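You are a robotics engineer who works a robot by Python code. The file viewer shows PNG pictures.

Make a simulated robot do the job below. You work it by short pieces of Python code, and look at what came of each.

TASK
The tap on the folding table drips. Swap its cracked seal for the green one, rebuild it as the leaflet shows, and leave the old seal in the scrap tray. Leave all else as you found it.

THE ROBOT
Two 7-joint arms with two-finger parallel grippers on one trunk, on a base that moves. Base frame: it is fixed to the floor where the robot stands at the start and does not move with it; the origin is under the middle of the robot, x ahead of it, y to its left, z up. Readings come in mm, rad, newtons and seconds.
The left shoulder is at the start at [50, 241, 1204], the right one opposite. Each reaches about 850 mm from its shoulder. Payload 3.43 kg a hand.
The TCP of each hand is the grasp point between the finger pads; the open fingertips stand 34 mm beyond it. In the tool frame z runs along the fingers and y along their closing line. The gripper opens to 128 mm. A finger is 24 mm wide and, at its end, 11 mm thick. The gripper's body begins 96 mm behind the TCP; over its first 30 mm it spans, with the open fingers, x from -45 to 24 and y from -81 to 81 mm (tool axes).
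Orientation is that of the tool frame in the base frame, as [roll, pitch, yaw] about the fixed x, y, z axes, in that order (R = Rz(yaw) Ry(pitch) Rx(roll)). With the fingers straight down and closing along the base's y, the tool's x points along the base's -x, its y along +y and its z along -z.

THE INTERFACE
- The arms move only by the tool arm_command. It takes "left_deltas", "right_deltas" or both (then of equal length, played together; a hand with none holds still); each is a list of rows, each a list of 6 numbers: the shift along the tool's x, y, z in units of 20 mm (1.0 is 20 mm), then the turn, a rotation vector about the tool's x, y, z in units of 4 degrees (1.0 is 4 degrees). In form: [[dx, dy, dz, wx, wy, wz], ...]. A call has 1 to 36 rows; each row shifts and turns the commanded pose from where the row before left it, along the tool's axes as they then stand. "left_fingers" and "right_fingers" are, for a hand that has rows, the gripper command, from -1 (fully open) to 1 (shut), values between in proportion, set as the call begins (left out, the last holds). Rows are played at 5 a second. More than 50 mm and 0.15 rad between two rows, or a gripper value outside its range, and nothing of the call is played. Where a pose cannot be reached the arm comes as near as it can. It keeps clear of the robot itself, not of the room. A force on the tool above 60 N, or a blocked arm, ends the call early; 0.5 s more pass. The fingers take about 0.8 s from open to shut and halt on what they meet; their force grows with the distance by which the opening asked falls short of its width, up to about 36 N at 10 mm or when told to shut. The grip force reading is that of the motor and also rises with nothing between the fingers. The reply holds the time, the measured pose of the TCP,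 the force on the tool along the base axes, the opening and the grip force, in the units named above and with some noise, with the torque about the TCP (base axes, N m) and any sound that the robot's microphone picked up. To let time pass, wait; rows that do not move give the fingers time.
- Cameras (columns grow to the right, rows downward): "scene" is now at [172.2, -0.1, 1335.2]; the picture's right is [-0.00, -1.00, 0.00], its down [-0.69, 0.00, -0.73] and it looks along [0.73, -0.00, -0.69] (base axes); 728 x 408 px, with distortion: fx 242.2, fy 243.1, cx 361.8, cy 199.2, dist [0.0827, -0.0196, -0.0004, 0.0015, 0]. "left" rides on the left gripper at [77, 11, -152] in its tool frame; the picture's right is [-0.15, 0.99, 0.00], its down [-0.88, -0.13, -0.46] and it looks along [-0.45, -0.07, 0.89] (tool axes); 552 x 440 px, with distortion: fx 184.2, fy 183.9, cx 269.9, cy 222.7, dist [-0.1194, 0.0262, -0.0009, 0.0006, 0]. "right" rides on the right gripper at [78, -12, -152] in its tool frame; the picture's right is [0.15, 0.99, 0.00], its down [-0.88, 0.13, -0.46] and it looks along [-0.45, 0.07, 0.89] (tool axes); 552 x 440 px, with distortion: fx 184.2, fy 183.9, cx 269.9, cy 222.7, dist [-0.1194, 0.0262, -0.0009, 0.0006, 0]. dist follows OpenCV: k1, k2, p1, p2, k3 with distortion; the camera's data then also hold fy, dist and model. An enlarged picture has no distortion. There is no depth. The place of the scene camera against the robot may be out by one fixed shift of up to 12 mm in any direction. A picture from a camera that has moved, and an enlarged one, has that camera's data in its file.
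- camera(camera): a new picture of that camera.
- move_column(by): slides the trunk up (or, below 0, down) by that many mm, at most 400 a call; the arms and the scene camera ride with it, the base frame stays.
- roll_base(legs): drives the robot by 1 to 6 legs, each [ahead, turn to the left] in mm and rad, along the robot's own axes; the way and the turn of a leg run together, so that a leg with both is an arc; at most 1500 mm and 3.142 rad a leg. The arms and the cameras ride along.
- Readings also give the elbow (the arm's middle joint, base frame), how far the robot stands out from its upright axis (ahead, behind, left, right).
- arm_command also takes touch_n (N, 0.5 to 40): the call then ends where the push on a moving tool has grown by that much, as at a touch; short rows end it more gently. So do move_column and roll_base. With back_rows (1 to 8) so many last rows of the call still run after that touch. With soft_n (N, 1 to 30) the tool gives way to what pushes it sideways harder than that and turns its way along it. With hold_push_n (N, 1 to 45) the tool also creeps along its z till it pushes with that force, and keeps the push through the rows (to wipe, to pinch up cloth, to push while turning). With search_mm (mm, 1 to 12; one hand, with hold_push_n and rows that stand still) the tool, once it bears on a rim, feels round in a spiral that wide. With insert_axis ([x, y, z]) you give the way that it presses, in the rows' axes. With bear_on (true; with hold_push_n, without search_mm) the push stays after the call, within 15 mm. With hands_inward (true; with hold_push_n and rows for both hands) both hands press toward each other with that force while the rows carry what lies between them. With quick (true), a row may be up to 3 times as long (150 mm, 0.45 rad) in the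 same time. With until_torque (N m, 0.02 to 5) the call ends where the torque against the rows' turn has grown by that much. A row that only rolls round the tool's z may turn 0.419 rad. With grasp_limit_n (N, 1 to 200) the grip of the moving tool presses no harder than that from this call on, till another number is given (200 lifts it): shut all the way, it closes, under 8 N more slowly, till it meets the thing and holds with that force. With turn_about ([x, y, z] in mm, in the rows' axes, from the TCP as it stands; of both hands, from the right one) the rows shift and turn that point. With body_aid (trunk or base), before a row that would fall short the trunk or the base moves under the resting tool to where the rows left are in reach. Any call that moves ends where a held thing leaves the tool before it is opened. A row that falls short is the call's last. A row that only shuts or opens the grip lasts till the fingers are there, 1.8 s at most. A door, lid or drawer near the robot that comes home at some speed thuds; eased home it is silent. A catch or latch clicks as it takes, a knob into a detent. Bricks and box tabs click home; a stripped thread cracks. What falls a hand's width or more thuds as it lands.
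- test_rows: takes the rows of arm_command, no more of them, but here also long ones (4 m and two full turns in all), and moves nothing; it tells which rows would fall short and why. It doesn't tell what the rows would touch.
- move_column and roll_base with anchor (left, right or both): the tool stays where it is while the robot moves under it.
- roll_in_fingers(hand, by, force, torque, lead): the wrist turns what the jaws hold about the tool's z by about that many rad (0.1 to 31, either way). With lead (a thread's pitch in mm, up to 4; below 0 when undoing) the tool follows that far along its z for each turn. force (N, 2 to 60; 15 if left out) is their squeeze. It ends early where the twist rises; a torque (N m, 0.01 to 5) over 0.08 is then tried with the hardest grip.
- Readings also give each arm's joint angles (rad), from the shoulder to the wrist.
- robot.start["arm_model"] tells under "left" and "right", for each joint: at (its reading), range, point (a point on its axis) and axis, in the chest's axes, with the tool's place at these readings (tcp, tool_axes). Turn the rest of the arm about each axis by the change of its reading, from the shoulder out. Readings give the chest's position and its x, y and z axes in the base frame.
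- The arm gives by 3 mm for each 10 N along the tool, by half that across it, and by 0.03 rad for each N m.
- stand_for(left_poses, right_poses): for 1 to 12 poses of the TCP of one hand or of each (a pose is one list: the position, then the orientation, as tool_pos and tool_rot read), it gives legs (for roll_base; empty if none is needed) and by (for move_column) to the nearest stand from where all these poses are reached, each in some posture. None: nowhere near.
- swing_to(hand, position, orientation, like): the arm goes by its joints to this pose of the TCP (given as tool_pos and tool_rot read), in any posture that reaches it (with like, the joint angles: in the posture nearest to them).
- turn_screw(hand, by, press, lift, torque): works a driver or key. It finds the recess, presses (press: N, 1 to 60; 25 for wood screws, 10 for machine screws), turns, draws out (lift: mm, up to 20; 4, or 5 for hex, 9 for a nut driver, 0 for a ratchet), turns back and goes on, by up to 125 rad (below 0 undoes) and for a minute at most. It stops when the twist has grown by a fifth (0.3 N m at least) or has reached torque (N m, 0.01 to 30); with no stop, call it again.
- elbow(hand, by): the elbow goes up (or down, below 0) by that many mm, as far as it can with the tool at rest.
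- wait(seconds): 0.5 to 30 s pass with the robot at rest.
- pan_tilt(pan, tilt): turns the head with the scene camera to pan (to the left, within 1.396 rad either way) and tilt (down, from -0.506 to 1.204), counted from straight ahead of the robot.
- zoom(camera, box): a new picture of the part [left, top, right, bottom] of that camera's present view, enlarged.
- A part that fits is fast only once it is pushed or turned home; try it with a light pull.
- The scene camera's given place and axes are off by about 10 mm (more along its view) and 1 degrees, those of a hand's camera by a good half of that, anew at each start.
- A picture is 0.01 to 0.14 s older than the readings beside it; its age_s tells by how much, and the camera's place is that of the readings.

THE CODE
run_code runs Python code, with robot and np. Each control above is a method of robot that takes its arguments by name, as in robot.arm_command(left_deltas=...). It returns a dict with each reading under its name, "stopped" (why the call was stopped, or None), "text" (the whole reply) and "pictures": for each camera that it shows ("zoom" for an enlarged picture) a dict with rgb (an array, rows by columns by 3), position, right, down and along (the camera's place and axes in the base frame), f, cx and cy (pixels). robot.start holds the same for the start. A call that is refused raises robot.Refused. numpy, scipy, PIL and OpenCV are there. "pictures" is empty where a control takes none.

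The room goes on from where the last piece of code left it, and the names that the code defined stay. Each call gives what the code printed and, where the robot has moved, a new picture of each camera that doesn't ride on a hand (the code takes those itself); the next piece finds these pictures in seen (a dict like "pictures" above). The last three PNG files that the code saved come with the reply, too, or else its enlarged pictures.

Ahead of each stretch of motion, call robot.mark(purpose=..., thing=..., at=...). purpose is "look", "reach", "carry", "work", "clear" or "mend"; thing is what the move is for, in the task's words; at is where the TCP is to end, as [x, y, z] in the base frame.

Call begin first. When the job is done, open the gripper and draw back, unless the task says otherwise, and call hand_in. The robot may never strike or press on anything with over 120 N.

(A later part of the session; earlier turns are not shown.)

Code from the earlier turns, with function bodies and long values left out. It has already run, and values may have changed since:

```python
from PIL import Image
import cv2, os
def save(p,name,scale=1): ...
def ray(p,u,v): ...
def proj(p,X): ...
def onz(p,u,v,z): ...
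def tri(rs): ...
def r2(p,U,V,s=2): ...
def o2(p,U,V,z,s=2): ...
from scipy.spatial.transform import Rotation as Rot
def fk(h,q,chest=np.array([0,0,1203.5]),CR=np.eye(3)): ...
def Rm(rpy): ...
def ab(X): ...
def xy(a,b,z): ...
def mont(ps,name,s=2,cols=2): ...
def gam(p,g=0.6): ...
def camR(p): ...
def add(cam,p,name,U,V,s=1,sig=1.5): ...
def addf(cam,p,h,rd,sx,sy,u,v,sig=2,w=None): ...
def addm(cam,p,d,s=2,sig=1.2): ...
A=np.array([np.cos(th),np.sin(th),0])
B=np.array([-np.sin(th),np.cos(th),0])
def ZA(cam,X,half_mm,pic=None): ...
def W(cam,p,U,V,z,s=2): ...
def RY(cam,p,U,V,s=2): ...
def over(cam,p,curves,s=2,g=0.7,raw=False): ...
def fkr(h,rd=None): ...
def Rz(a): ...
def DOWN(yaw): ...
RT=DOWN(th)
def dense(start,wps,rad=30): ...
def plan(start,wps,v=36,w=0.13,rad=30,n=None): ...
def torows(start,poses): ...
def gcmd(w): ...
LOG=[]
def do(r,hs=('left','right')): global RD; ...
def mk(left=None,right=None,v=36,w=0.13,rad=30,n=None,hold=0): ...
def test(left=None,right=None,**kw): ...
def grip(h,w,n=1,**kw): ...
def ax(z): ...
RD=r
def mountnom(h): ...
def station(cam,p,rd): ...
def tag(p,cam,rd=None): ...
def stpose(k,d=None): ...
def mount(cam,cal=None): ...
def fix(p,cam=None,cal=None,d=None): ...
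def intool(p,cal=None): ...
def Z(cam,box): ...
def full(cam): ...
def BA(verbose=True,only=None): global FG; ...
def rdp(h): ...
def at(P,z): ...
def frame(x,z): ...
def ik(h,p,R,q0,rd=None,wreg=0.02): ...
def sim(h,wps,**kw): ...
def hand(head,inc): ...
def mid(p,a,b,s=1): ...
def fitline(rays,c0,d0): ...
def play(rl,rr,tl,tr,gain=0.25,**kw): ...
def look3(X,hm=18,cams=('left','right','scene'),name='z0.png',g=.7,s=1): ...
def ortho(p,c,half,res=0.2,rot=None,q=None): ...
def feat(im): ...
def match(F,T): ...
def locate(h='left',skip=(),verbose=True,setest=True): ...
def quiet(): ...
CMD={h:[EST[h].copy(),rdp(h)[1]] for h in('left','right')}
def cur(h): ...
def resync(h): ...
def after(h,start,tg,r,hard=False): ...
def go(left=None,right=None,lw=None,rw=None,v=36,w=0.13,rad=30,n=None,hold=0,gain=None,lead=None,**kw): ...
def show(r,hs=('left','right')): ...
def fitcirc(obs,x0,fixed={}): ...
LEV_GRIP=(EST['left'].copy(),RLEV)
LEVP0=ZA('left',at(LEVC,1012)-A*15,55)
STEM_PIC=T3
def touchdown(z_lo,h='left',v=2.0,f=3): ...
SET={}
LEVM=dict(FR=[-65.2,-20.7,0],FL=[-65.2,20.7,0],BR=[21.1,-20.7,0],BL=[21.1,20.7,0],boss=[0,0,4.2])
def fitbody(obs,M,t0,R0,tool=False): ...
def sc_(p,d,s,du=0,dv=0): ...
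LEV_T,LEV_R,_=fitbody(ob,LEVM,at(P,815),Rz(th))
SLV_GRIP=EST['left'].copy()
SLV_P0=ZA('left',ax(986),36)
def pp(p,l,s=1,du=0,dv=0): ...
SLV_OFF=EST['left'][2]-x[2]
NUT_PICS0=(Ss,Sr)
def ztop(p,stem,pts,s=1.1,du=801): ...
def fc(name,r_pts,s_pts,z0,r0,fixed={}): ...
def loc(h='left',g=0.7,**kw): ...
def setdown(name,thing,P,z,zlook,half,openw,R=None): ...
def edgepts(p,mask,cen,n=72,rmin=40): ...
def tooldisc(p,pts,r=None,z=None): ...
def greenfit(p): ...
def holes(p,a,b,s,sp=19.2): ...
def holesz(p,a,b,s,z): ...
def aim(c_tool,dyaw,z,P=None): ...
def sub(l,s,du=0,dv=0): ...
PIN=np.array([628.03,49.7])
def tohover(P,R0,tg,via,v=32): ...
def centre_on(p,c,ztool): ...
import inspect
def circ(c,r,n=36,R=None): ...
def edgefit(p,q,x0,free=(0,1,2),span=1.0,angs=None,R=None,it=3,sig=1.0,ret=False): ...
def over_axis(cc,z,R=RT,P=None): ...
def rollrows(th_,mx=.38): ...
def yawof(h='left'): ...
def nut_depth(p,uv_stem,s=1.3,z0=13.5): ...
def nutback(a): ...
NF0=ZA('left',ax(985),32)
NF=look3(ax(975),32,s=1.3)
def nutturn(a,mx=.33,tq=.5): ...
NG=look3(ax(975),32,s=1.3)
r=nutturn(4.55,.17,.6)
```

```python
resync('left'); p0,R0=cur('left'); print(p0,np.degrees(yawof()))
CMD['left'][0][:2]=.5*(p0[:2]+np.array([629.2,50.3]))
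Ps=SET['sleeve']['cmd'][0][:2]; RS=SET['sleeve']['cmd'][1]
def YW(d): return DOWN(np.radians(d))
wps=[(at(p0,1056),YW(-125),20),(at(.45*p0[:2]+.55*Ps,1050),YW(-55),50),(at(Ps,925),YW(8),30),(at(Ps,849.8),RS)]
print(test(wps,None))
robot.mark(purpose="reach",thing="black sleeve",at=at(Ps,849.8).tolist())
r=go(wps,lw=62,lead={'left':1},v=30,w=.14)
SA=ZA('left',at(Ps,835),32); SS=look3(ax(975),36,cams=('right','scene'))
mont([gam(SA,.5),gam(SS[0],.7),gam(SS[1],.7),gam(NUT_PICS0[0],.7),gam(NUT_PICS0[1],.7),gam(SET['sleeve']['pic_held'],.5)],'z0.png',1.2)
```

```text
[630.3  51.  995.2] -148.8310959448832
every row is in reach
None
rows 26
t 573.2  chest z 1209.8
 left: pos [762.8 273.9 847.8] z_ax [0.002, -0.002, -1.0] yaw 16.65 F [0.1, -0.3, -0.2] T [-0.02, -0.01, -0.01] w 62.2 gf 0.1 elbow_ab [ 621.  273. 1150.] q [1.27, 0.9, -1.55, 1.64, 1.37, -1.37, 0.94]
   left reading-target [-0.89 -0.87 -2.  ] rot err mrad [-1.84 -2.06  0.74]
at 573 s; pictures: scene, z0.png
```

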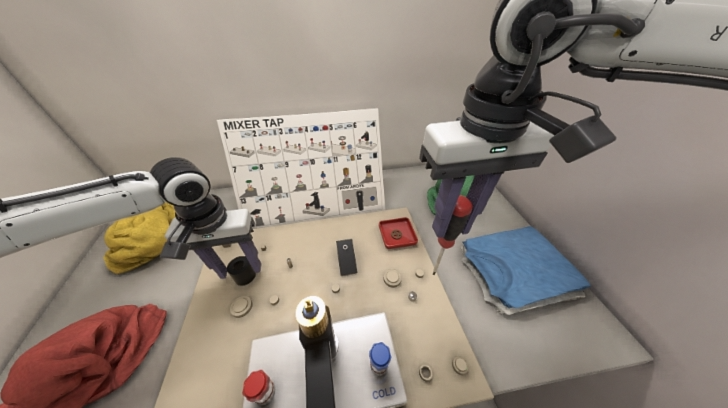

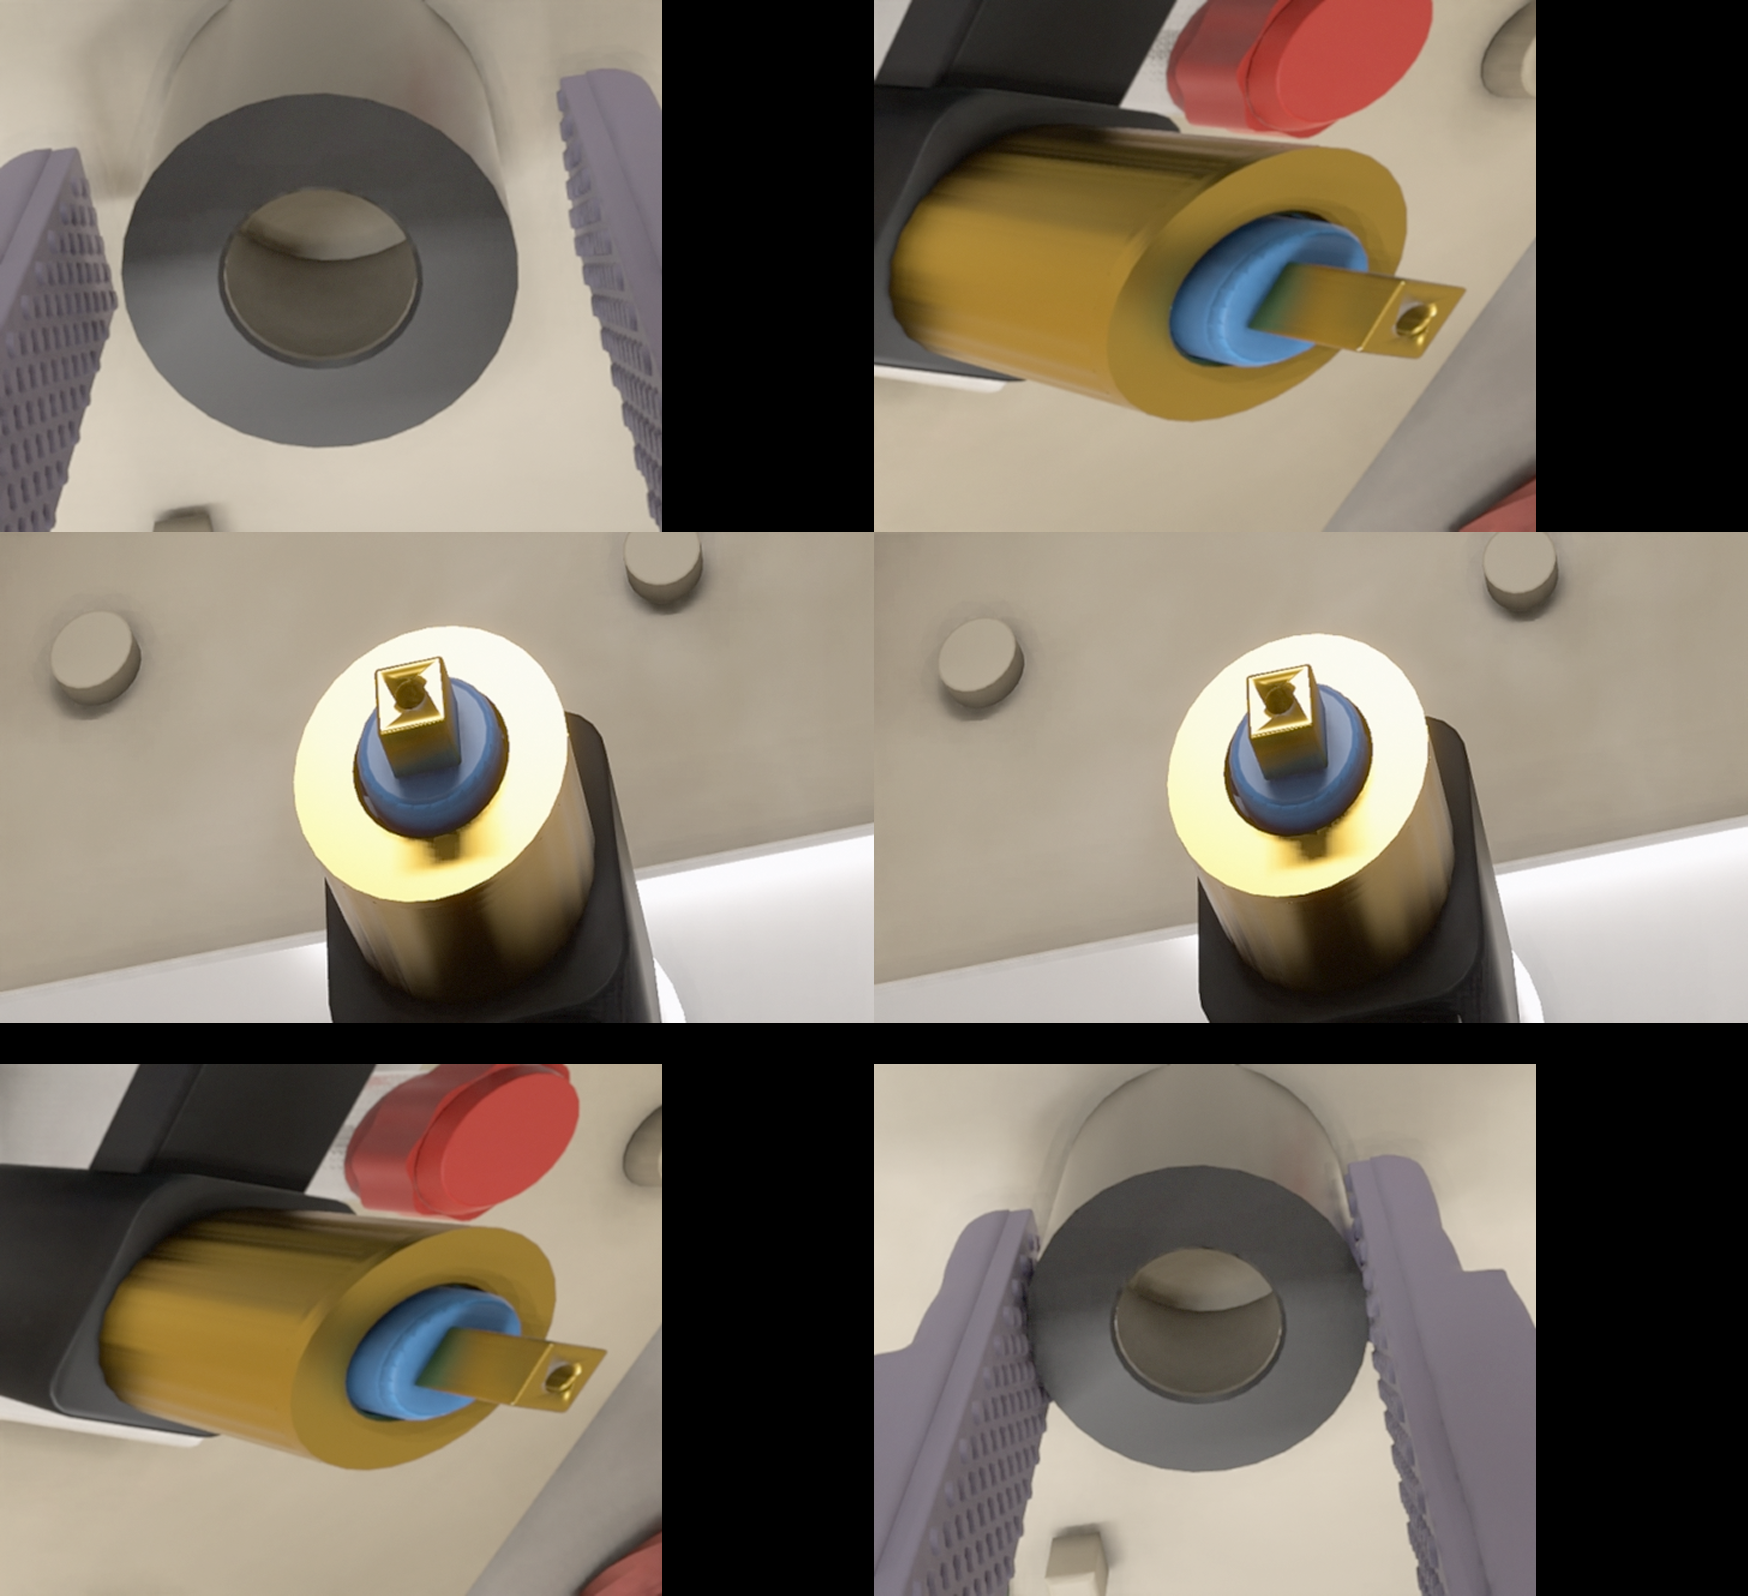

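```python
ph=SET['sleeve']['pic_held']
xh,_=tooldisc(ph,sub([(1031,1320),(1198,1165),(1368,1315),(1198,1472)],1.2,874,1064),r=24.0); print(xh,edgefit(ph,intool(ph),[*xh,24.0]), SLV_OFF, SLV_GRIP)
x0,_=tooldisc(SA,sub([(122,272),(320,93),(518,265),(322,447)],1.2),r=24.0); cS,_=edgefit(SA,intool(SA),[*x0,24.0]); print(cS,_)
print(edgefit(SLV_P0,intool(SLV_P0),[0,0,10,24.0],span=2.5))
quiet()
```

```text
[-1.47 -0.2  12.34] (array([-0.73, -0.35, 11.14, 24.  ]), 0.034) 60.59575958183461 [627.55  49.56 995.88]
[-1.02 -1.22 10.85 24.  ] 0.029
(array([-0.46, -0.27, 10.67, 24.  ]), 0.041)
at 573 s; pictures: q.png
```

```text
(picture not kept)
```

```python
p0,R0=cur('left'); tg=p0+R0@np.array([-.7,-.85,0])
r=go([(tg,R0)],lw=0,n=2,hold=2)
SB=ZA('left',at(Ps,835),32)
cS,_=edgefit(SB,intool(SB),[-.3,-.3,10.8,24.0],span=1.5); print(cS,_)
assert 45<RD['left_gripper_width']<49
cS=cS[:3]
tg=over_axis(cS,1049)
robot.mark(purpose="carry",thing="black sleeve",at=[628,49.8,996])
p0,R0=cur('left')
r=go([(at(p0,960),RT,50),(at(PIN,1094)+A*50+B*60,RT,45),(at(tg[0],1090),RT,12),tg],v=32)
x=loc(g=.4)
SC=look3(ax(995),45,s=1.3,g=.55)
```

```text
rows 4
t 574.3  chest z 1211.0
 left: pos [765.  274.9 848.3] z_ax [0.002, -0.002, -1.0] yaw 16.65 F [0.1, 0.3, -0.6] T [-0.01, 0.01, 0.05] w 46.6 gf 36.1 elbow_ab [ 621.  269. 1153.] q [1.29, 0.9, -1.58, 1.63, 1.38, -1.35, 0.94]
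   left reading-target [ 0.58  0.92 -1.1 ] rot err mrad [-1.56 -1.75  0.63]
[-0.84 -0.39 10.53 24.  ] 0.038
rows 17
t 578.2  chest z 1203.9
 left: pos [ 626.5   50.4 1049.4] z_ax [0.002, -0.002, -1.0] yaw 16.65 F [-0.2, 0.5, -0.6] T [0.0, 0.05, 0.02] w 46.0 gf 34.3 elbow_ab [ 677.  163. 1249.] q [1.7, 0.51, -1.41, 2.16, 1.79, -1.69, 1.86]
   left reading-target [-0.61  0.57  0.4 ] rot err mrad [-2.2  -1.7   0.87]
loc left [ 626.24   49.97 1049.51] true-CMD [-0.75  0.02  0.43] z_ax [0.0031, -0.0033, -1.0] yaw 16.56
at 578 s; pictures: scene, z0.png
```

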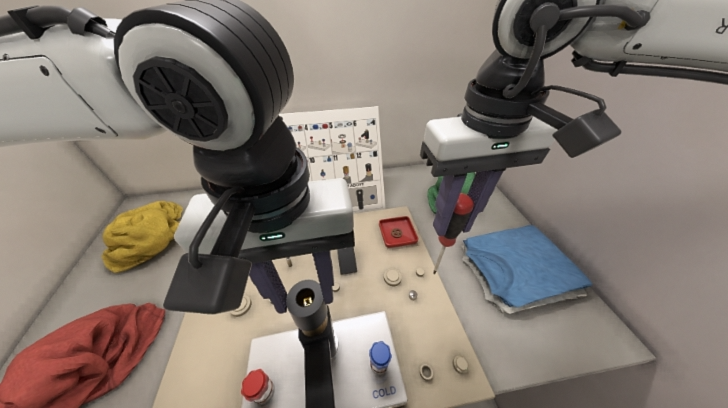

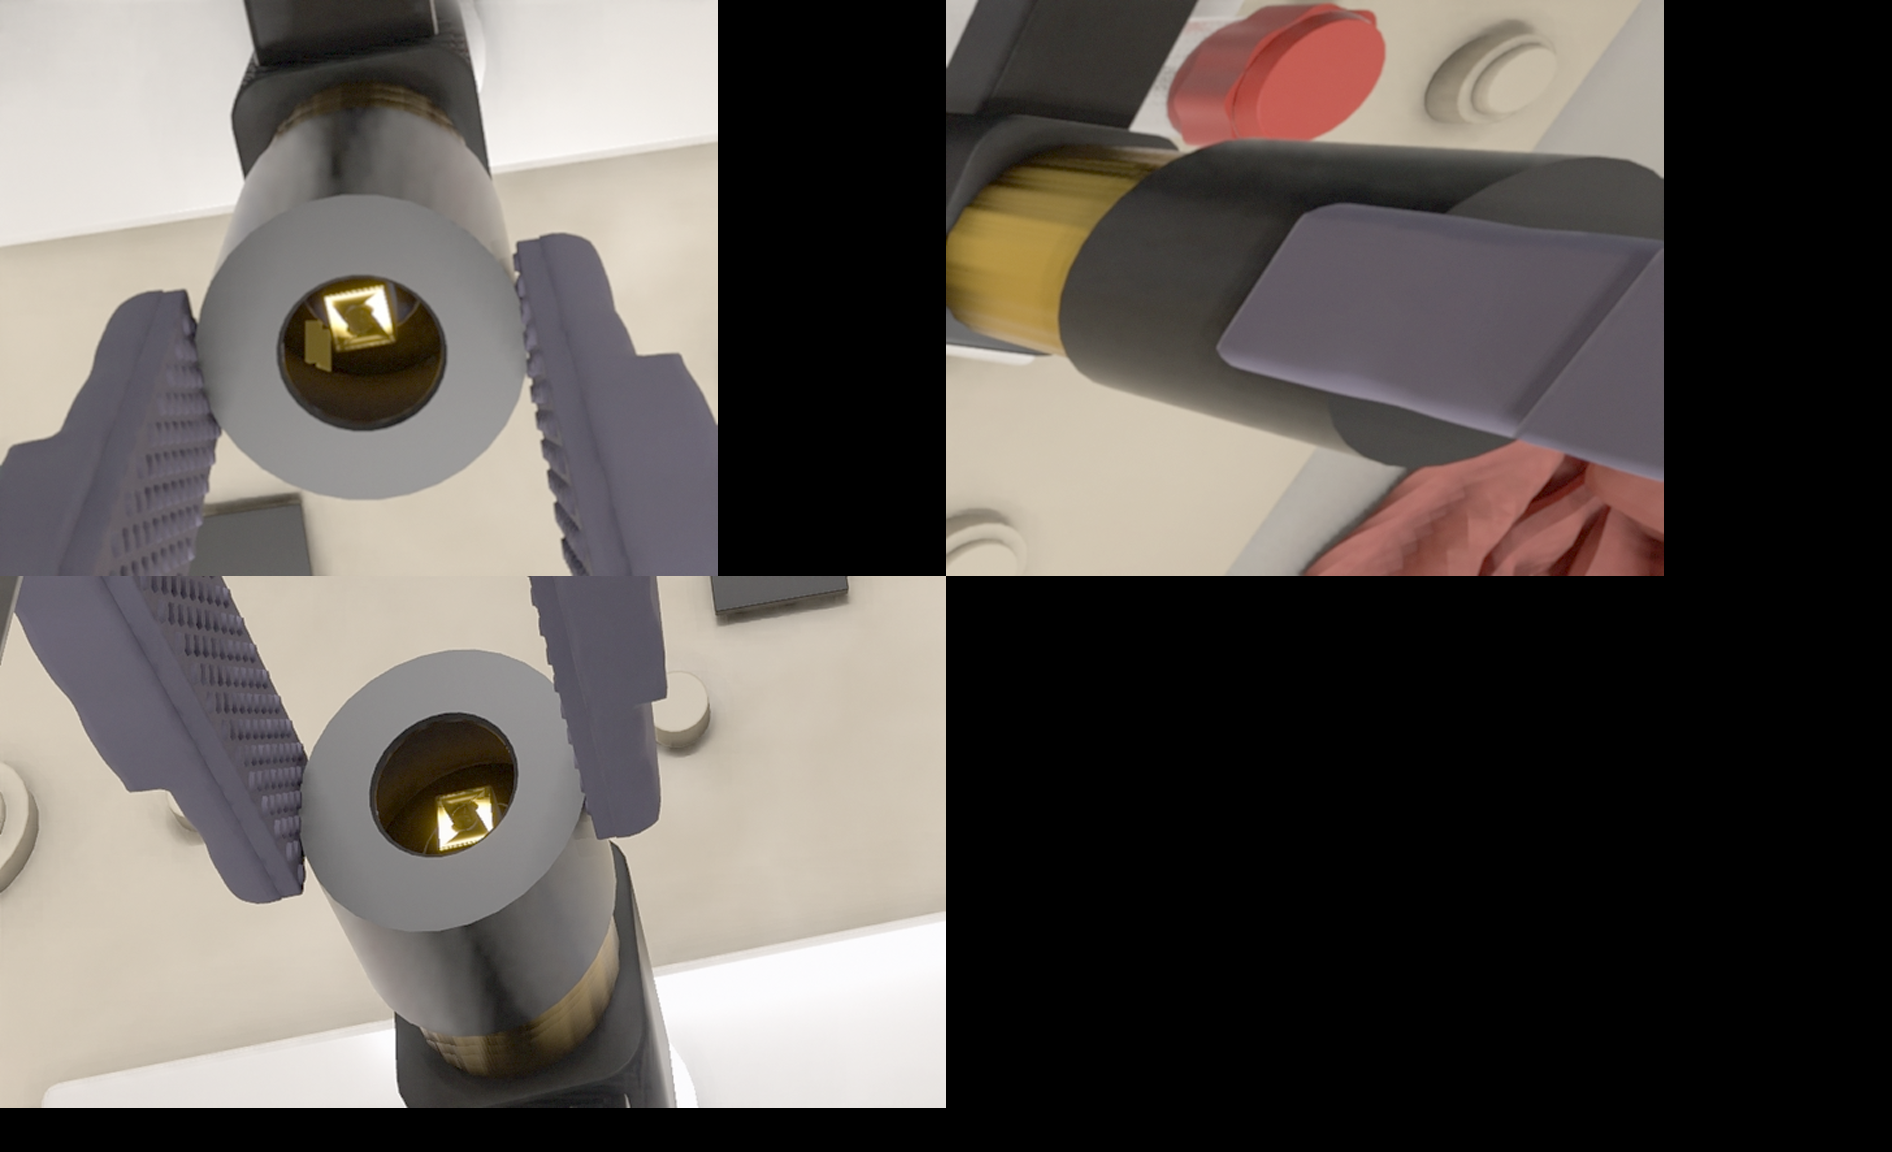

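```python
p=SC[0]
x0,_=tooldisc(p,sub([(197,345),(360,195),(526,340),(362,500)],1.3),r=24.0); print(x0,_, edgefit(p,intool(p),[*x0,24.0]))
SD=ZA('left',cur('left')[0]+np.array([0,0,-20]),45)
t_,R_=stpose(SD['st']); print(t_)
def tc(cc,r,z): return circ([cc[0],cc[1],z],r)
im1=over('left',dict(intool(SD),rgb=SD['rgb']),[tc(cS,24,cS[2]),tc(cS,24,cS[2]+50)],1.5,.55,raw=True)
im2=over('left',dict(intool(SB),rgb=SB['rgb']),[tc(cS,24,cS[2]),tc(cS,24,cS[2]+50)],1.5,.55,raw=True)
pr=ZA('right',ax(1005),55)
im3=over('right',pr,[circ(t_+R_@cS,24),circ(t_+R_@cS-[0,0,50],24),circ(at(PIN,982),20.6),circ(at(PIN,937),20.6)],1.5,.55)
mont([im1,im2,im3],'z0.png',1)
```

```text
[-0.73 -0.3  29.9 ] 0.17159044699536846 (array([-0.12, -0.2 , 28.89, 24.  ]), 0.082)
[ 626.24   49.97 1049.51]
at 578 s; pictures: z0.png
```

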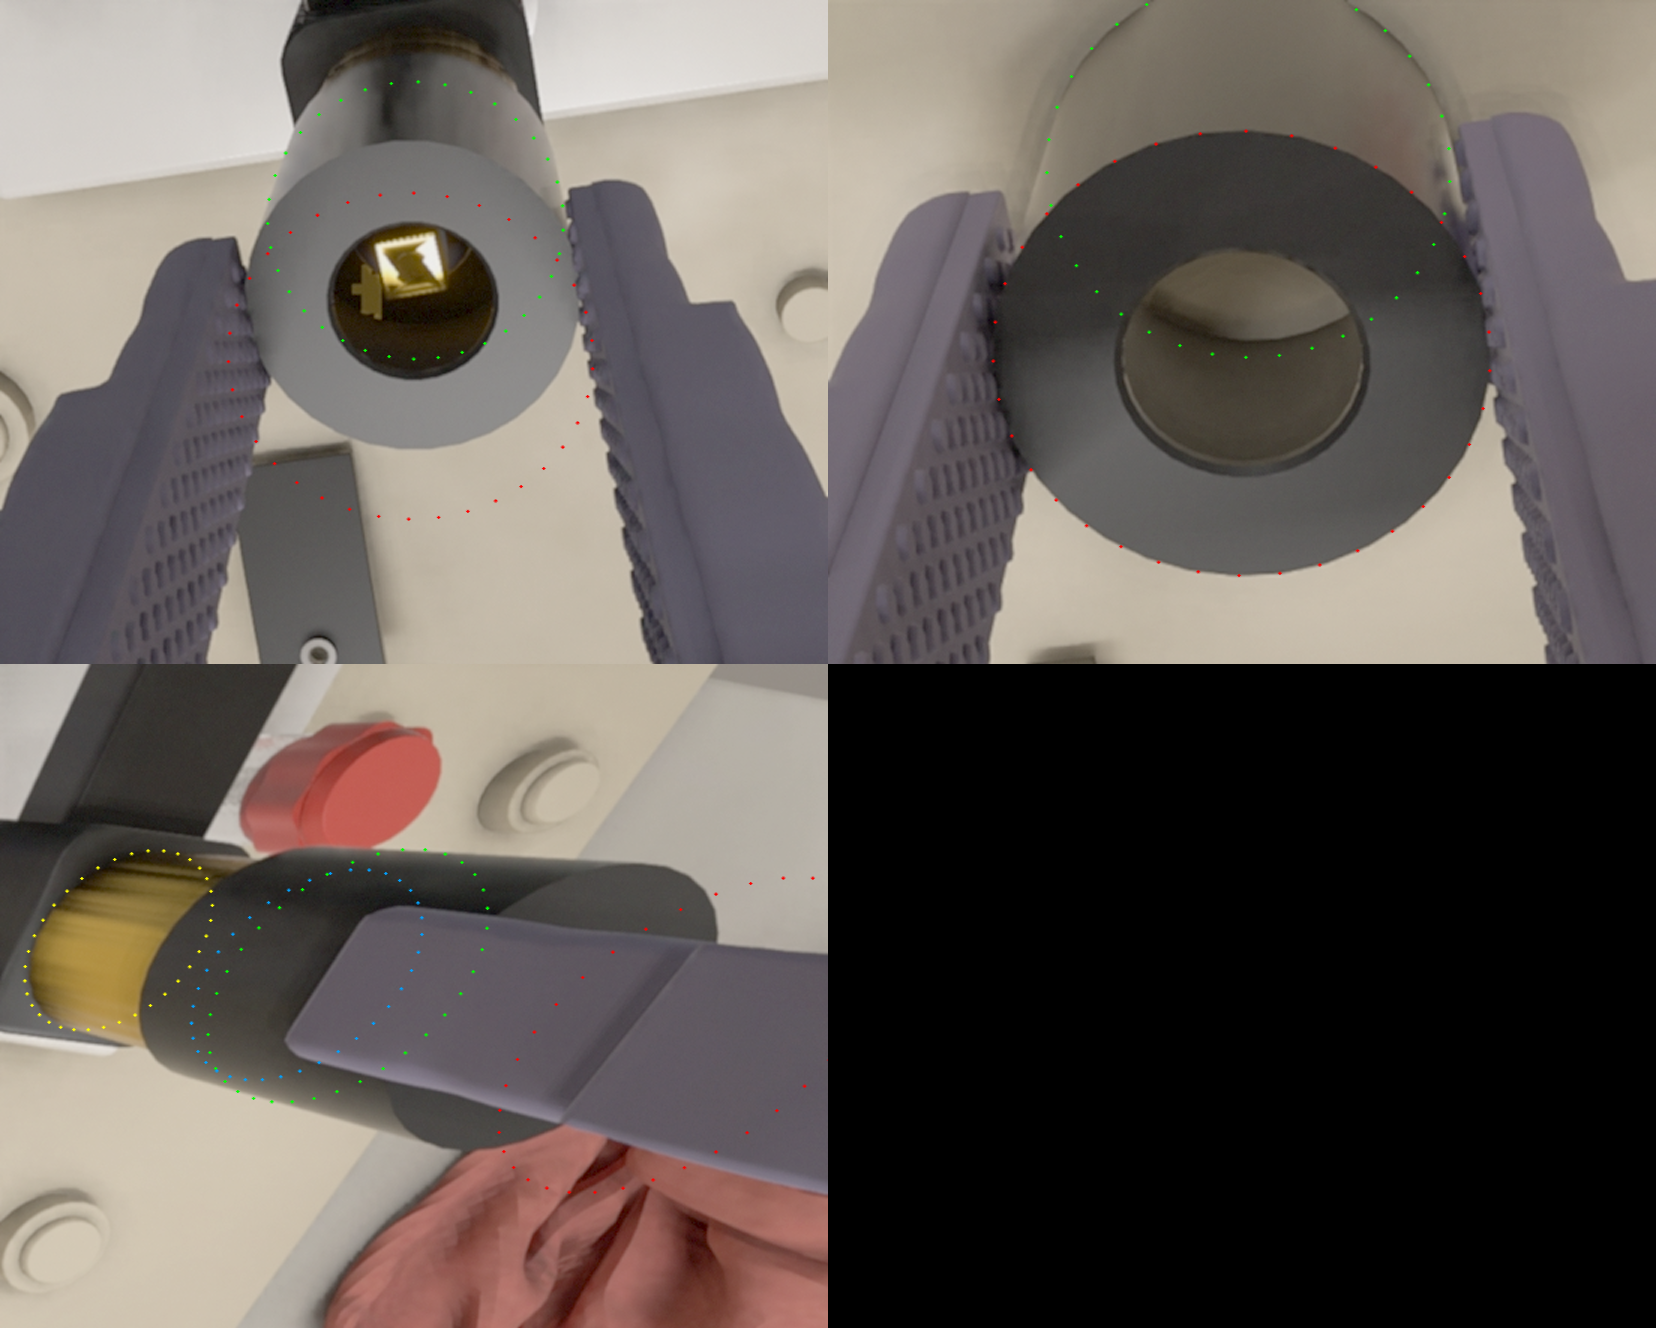

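```python
for r in LOG[-3:]:
    print(' | '.join(l for l in r['text'].split('\n') if not any(l.startswith(k) for k in ('right_','trunk','robot x','stands','chest','head'))))
p=robot.camera(camera='left')['pictures']['left']; Image.fromarray(cv2.resize(gam(p,.7),None,fx=2,fy=2,interpolation=cv2.INTER_CUBIC)).save('z1.png')
p=robot.camera(camera='right')['pictures']['right']; Image.fromarray(cv2.resize(gam(p,.7),None,fx=2,fy=2,interpolation=cv2.INTER_CUBIC)).save('z2.png')
```

```text
clock: 573.2 | left_tool_pos: [762.8, 273.9, 847.8] | left_tool_rot: [-3.139, 0.001, -2.851] | left_contact_force: [0.1, -0.3, -0.2] | left_ft_torque: [-0.02, -0.01, -0.01] | left_gripper_width: 62.2 | left_gripper_force: 0.1 | left_joint angles: [1.272, 0.902, -1.552, 1.635, 1.37, -1.367, 0.937] | left_elbow: [517.1, 438.9, 1149.5] | left joints allow a turn about the tool's z of: [3.84, -2.094]
clock: 574.3 | left_tool_pos: [765.0, 274.9, 848.3] | left_tool_rot: [-3.139, 0.001, -2.851] | left_contact_force: [0.1, 0.3, -0.6] | left_mean force: [0.29, 0.27, 0.18] | left_ft_torque: [-0.01, 0.01, 0.05] | left_gripper_width: 46.6 | left_gripper_force: 36.1 | left_joint angles: [1.292, 0.899, -1.58, 1.63, 1.382, -1.353, 0.937] | left_elbow: [518.3, 435.6, 1153.4] | left joints allow a turn about the tool's z of: [3.84, -2.094]
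clock: 578.2 | left_tool_pos: [626.5, 50.4, 1049.4] | left_tool_rot: [-3.139, 0.001, -2.851] | left_contact_force: [-0.2, 0.5, -0.6] | left_ft_torque: [0.0, 0.05, 0.02] | left_gripper_width: 46.0 | left_gripper_force: 34.3 | left_joint angles: [1.705, 0.508, -1.412, 2.159, 1.792, -1.688, 1.859] | left_elbow: [602.5, 349.8, 1248.6] | left joints allow a turn about the tool's z of: [4.887, -1.222]
at 578 s; pictures: z1.png, z2.png
```

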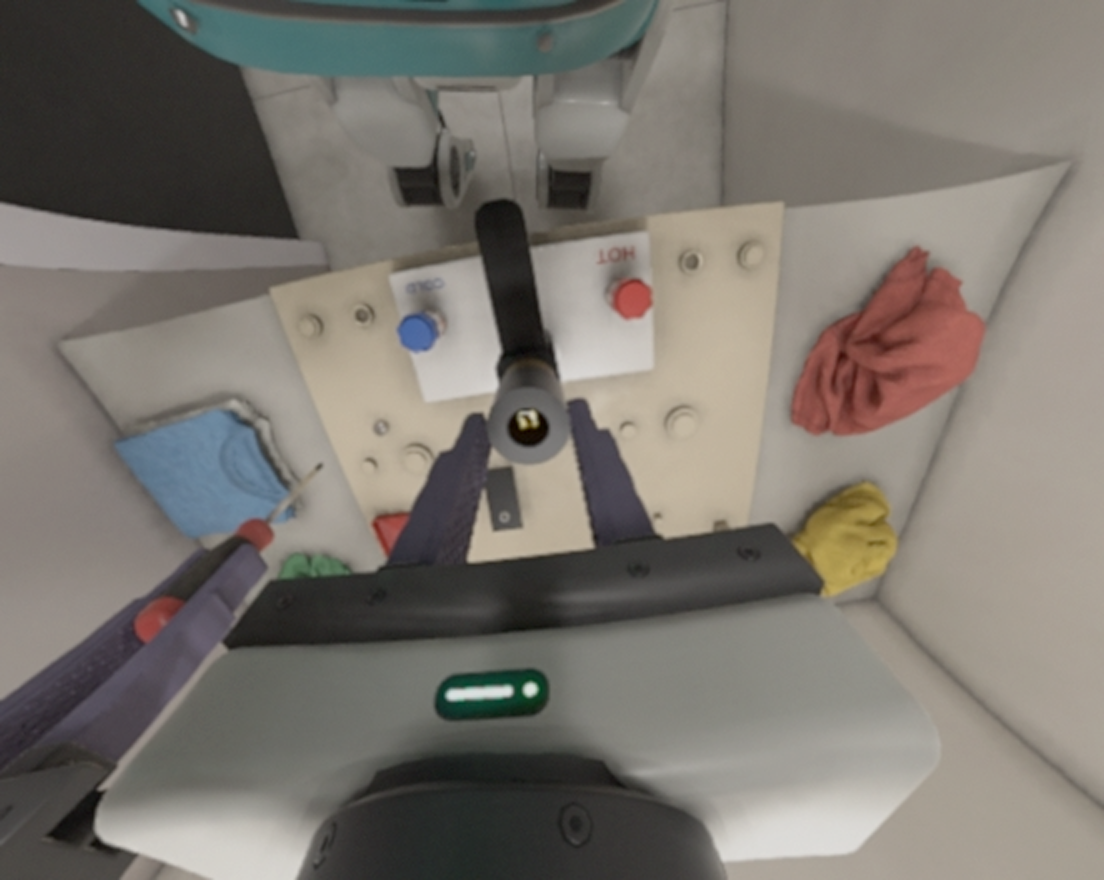

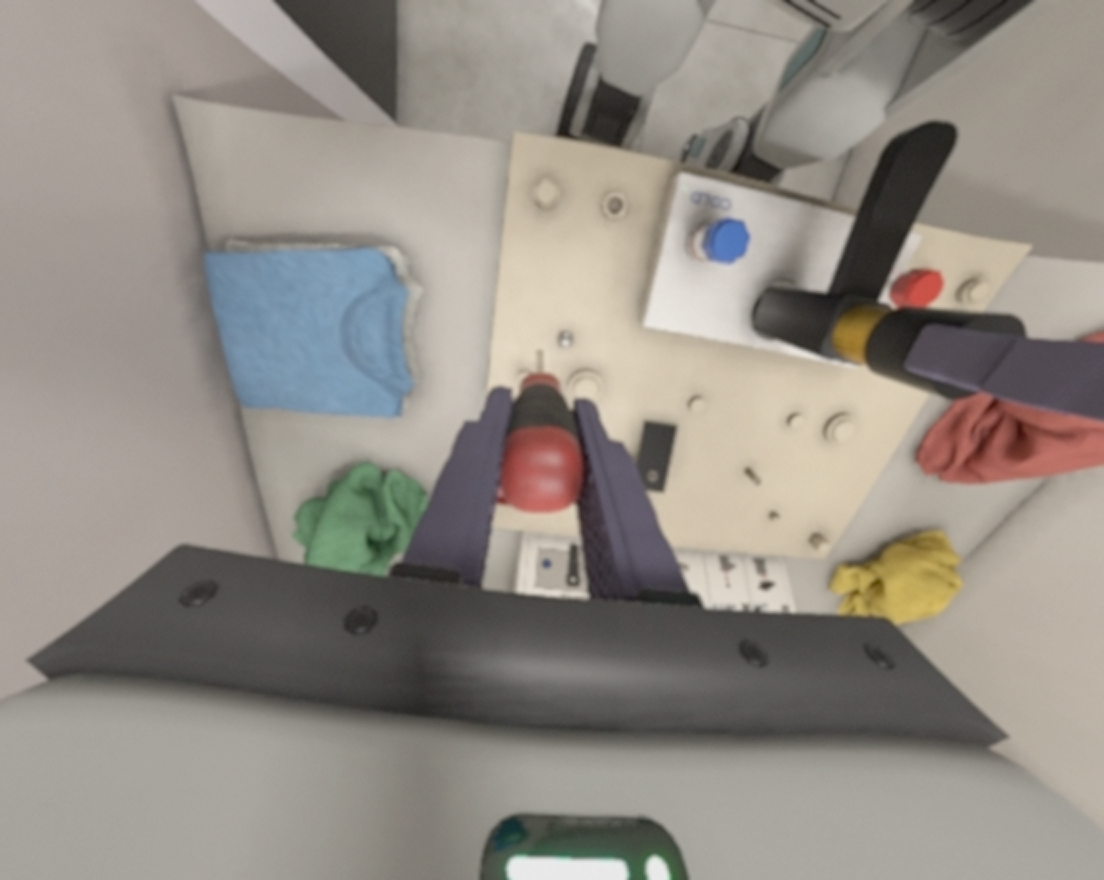

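```python
cS=np.array([-.45,-.25,29.3])
tg=over_axis(cS,1010); print(tg[0],cur('left')[0])
robot.mark(purpose="carry",thing="black sleeve",at=[627.5,49.8,1015.5])
r=go([(at(tg[0],1044),RT,2),tg],v=4.5,touch_n=6)
print([l for l in r['text'].split('\n') if 'heard' in l])
x=loc(g=.5)
SE=look3(ax(965),45,s=1.3,g=.55)
print(edgefit(SE[0],intool(SE[0]),[-.4,-.25,29.3,24.0],span=1.5))
```

```text
[ 627.53   49.81 1010.  ] [ 626.69   49.95 1049.25]
rows 11
t 580.8 STOPPED: stopped in row 11 (left hand): the force on the tool changed by as much as was asked; the commanded pose now lies on the row's line, as far along as the tool got chest z 1203.9
 left: pos [ 628.3   48.8 1014.6] z_ax [0.001, -0.002, -1.0] yaw 16.65 F [-1.2, -0.7, -0.4] T [0.0, 0.05, 0.02] w 46.0 gf 33.7 elbow_ab [ 680.  159. 1227.] q [1.64, 0.51, -1.47, 2.18, 1.7, -1.64, 1.86]
  ['heard: snap']
   left reading-target [ 0.77 -1.01  4.6 ] rot err mrad [-2.48 -0.74  0.87]
['heard: snap']
loc left [ 627.68   49.68 1014.69] true-CMD [ 0.15 -0.13  0.09] z_ax [0.0027, -0.0028, -1.0] yaw 16.54
(array([-0.58, -0.36, 29.84, 24.  ]), 0.045)
at 581 s; pictures: scene, z0.png
```

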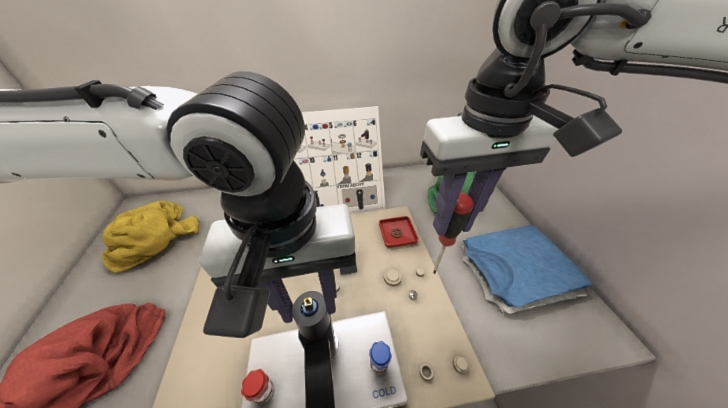

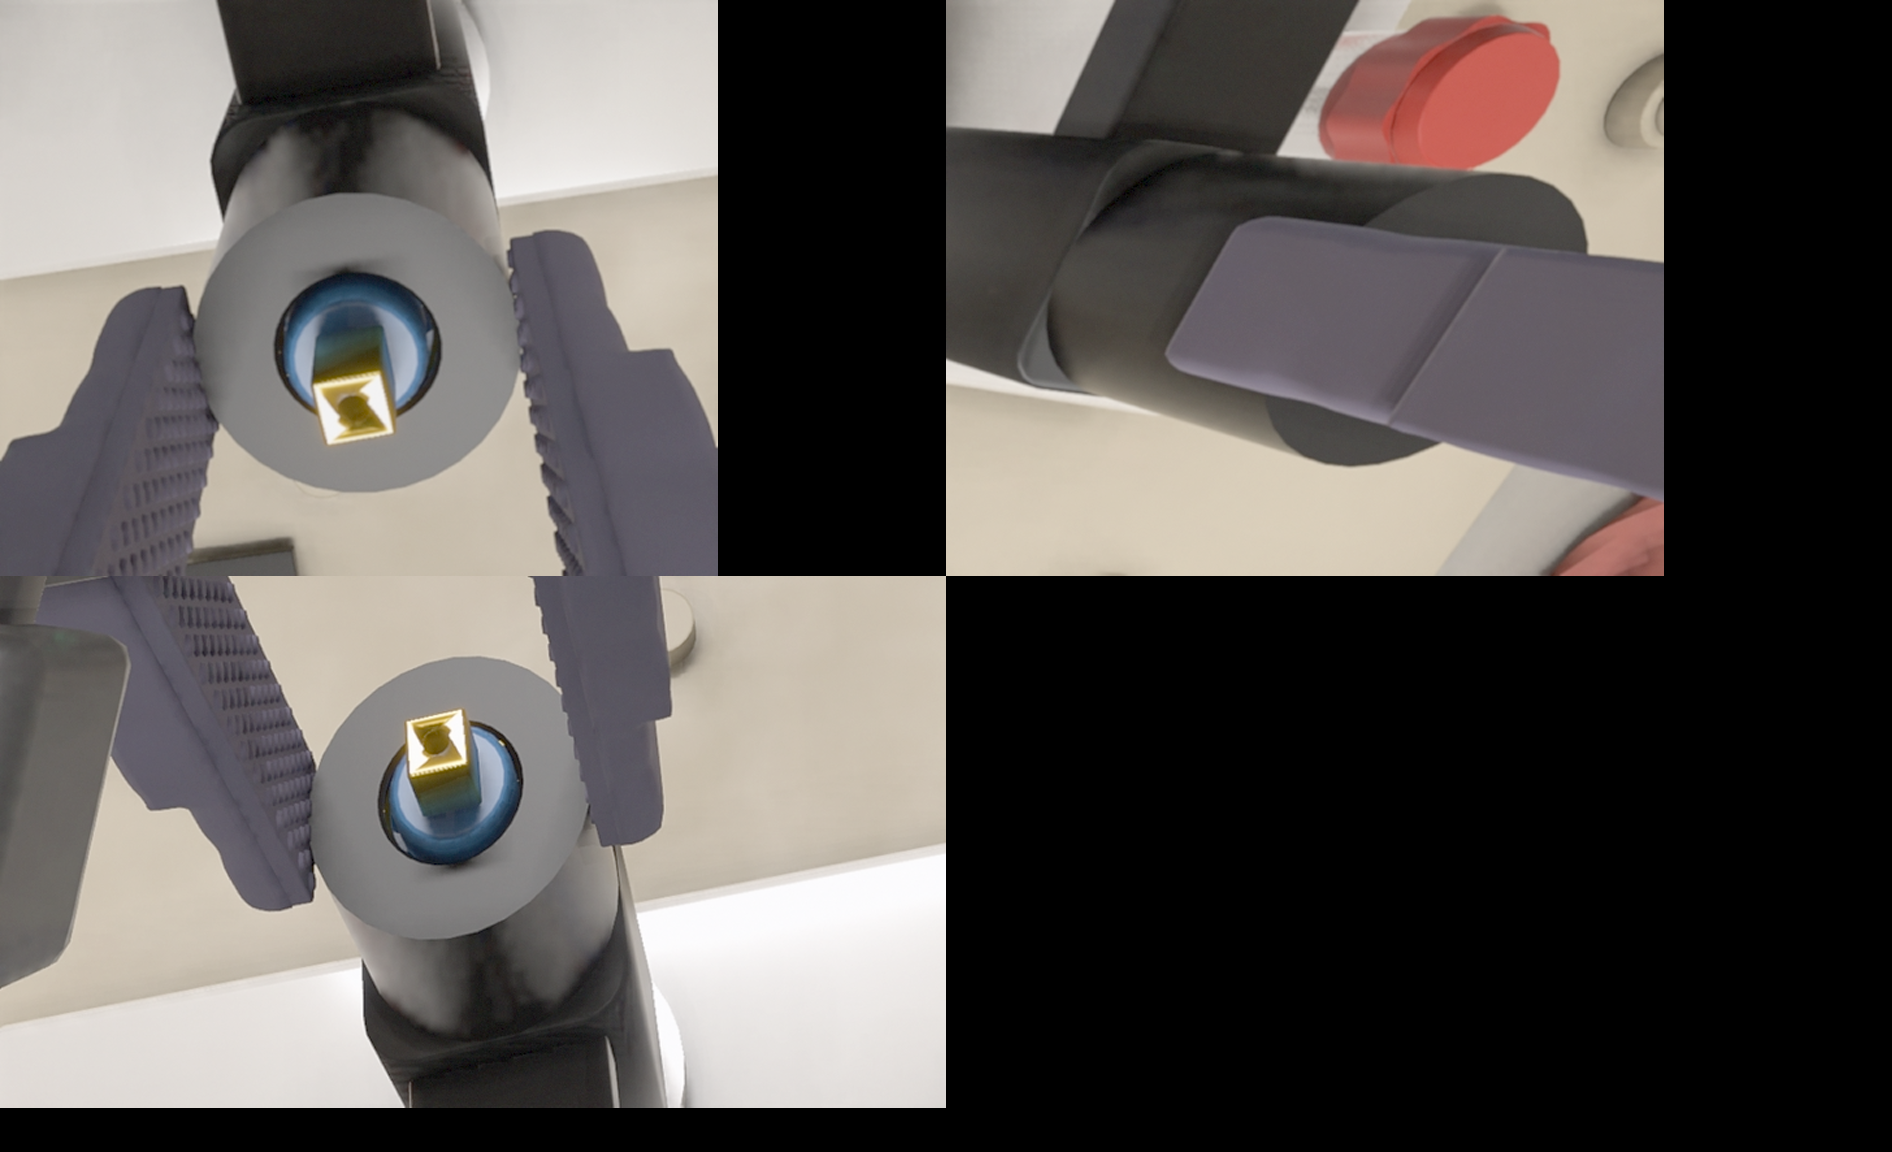

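```python
robot.mark(purpose="work",thing="black sleeve",at=[627.6,49.8,1015.7])
p0,R0=cur('left')
r=go([(p0+np.array([0,0,1.1]),R0)],n=2,hold=3)
print(' | '.join(l for l in r['text'].split('\n') if 'mean' in l or 'heard' in l))
x=locate('left',verbose=False); print(x[0])
p=ZA('left',ax(985),32); print(edgefit(p,intool(p),[-.5,-.3,29.8,24.0],span=1.5)); quiet()
```

```text
rows 5
t 581.8  chest z 1203.9
 left: pos [ 628.3   48.8 1014.6] z_ax [0.001, -0.002, -1.0] yaw 16.65 F [-0.7, -1.1, -5.9] T [-0.06, -0.01, 0.0] w 46.0 gf 34.2 elbow_ab [ 681.  163. 1226.] q [1.64, 0.51, -1.47, 2.18, 1.7, -1.64, 1.86]
   left reading-target [ 0.7  -0.95 -1.14] rot err mrad [-2.48 -0.74  0.87]
left_mean force: [-0.23, -0.08, -6.2] | right_mean force: [0.05, -0.05, -0.76]
[ 627.72   49.68 1014.72]
(array([-0.54, -0.3 , 29.65, 24.  ]), 0.046)
at 582 s; pictures: scene, q.png
```

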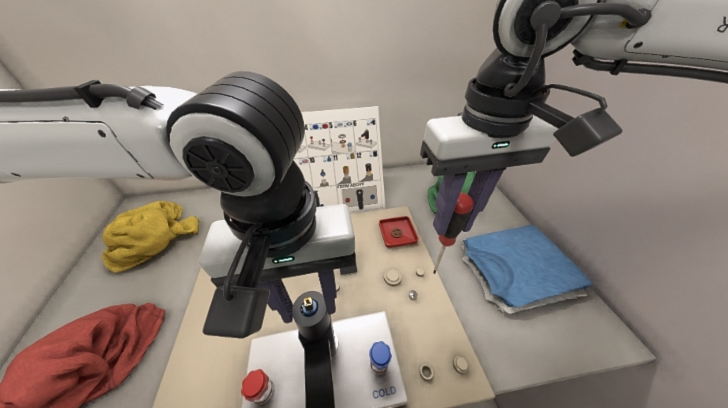

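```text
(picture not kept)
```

```python
print({k:v.round(2).tolist() for k,v in LEVM.items()}); print(LEV_T,Rot.from_matrix(LEV_R).as_euler('xyz',True)); print(LEV_GRIP[0],LEV_GRIP[1].round(3)); print(SET['lever']['cmd'][0]); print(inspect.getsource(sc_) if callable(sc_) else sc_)
ST1=ZA('left',at(PIN,1004),11)
LV=[ZA(c_,LEV_T-A*25,60) for c_ in('left','right','scene')]
mont([gam(ST1,.8),gam(STEM_PIC,.7),gam(LV[0],.55),gam(LV[1],.55),gam(LV[2],.55),gam(SET['lever']['pic'],.55)],'z0.png',1.3)
mont([gam(LEVP0,.55),gam(SET['lever']['pic_held'],.55)],'z1.png',1.6)
```

```text
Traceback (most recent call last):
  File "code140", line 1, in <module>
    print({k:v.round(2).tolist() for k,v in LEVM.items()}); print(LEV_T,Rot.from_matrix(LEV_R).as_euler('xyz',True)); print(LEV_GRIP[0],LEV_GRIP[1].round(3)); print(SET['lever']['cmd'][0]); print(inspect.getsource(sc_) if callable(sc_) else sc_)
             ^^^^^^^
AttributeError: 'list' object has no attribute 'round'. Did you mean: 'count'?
at 582 s; pictures: none, as the robot has not moved
```

```python
print({k:np.round(v,2).tolist() for k,v in LEVM.items()}); print(LEV_T,Rot.from_matrix(LEV_R).as_euler('xyz',True)); print(LEV_GRIP[0],LEV_GRIP[1].round(3)); print(SET['lever']['cmd'][0]); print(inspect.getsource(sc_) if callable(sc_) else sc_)
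ST1=ZA('left',at(PIN,1004),11)
LV=[ZA(c_,LEV_T-A*25,60) for c_ in('left','right','scene')]
mont([gam(ST1,.8),gam(STEM_PIC,.7),gam(LV[0],.55),gam(LV[1],.55),gam(LV[2],.55),gam(SET['lever']['pic'],.55)],'z0.png',1.3)
mont([gam(LEVP0,.55),gam(SET['lever']['pic_held'],.55)],'z1.png',1.6)
```

```text
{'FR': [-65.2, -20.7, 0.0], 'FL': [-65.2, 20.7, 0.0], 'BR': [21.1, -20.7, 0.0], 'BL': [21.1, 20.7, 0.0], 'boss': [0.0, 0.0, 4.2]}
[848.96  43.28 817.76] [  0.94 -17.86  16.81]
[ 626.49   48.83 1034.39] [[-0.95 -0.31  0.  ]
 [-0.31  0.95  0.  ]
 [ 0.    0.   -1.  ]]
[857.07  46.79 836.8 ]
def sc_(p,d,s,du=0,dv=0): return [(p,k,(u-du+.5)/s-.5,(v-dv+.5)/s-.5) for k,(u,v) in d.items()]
at 582 s; pictures: z0.png, z1.png
```

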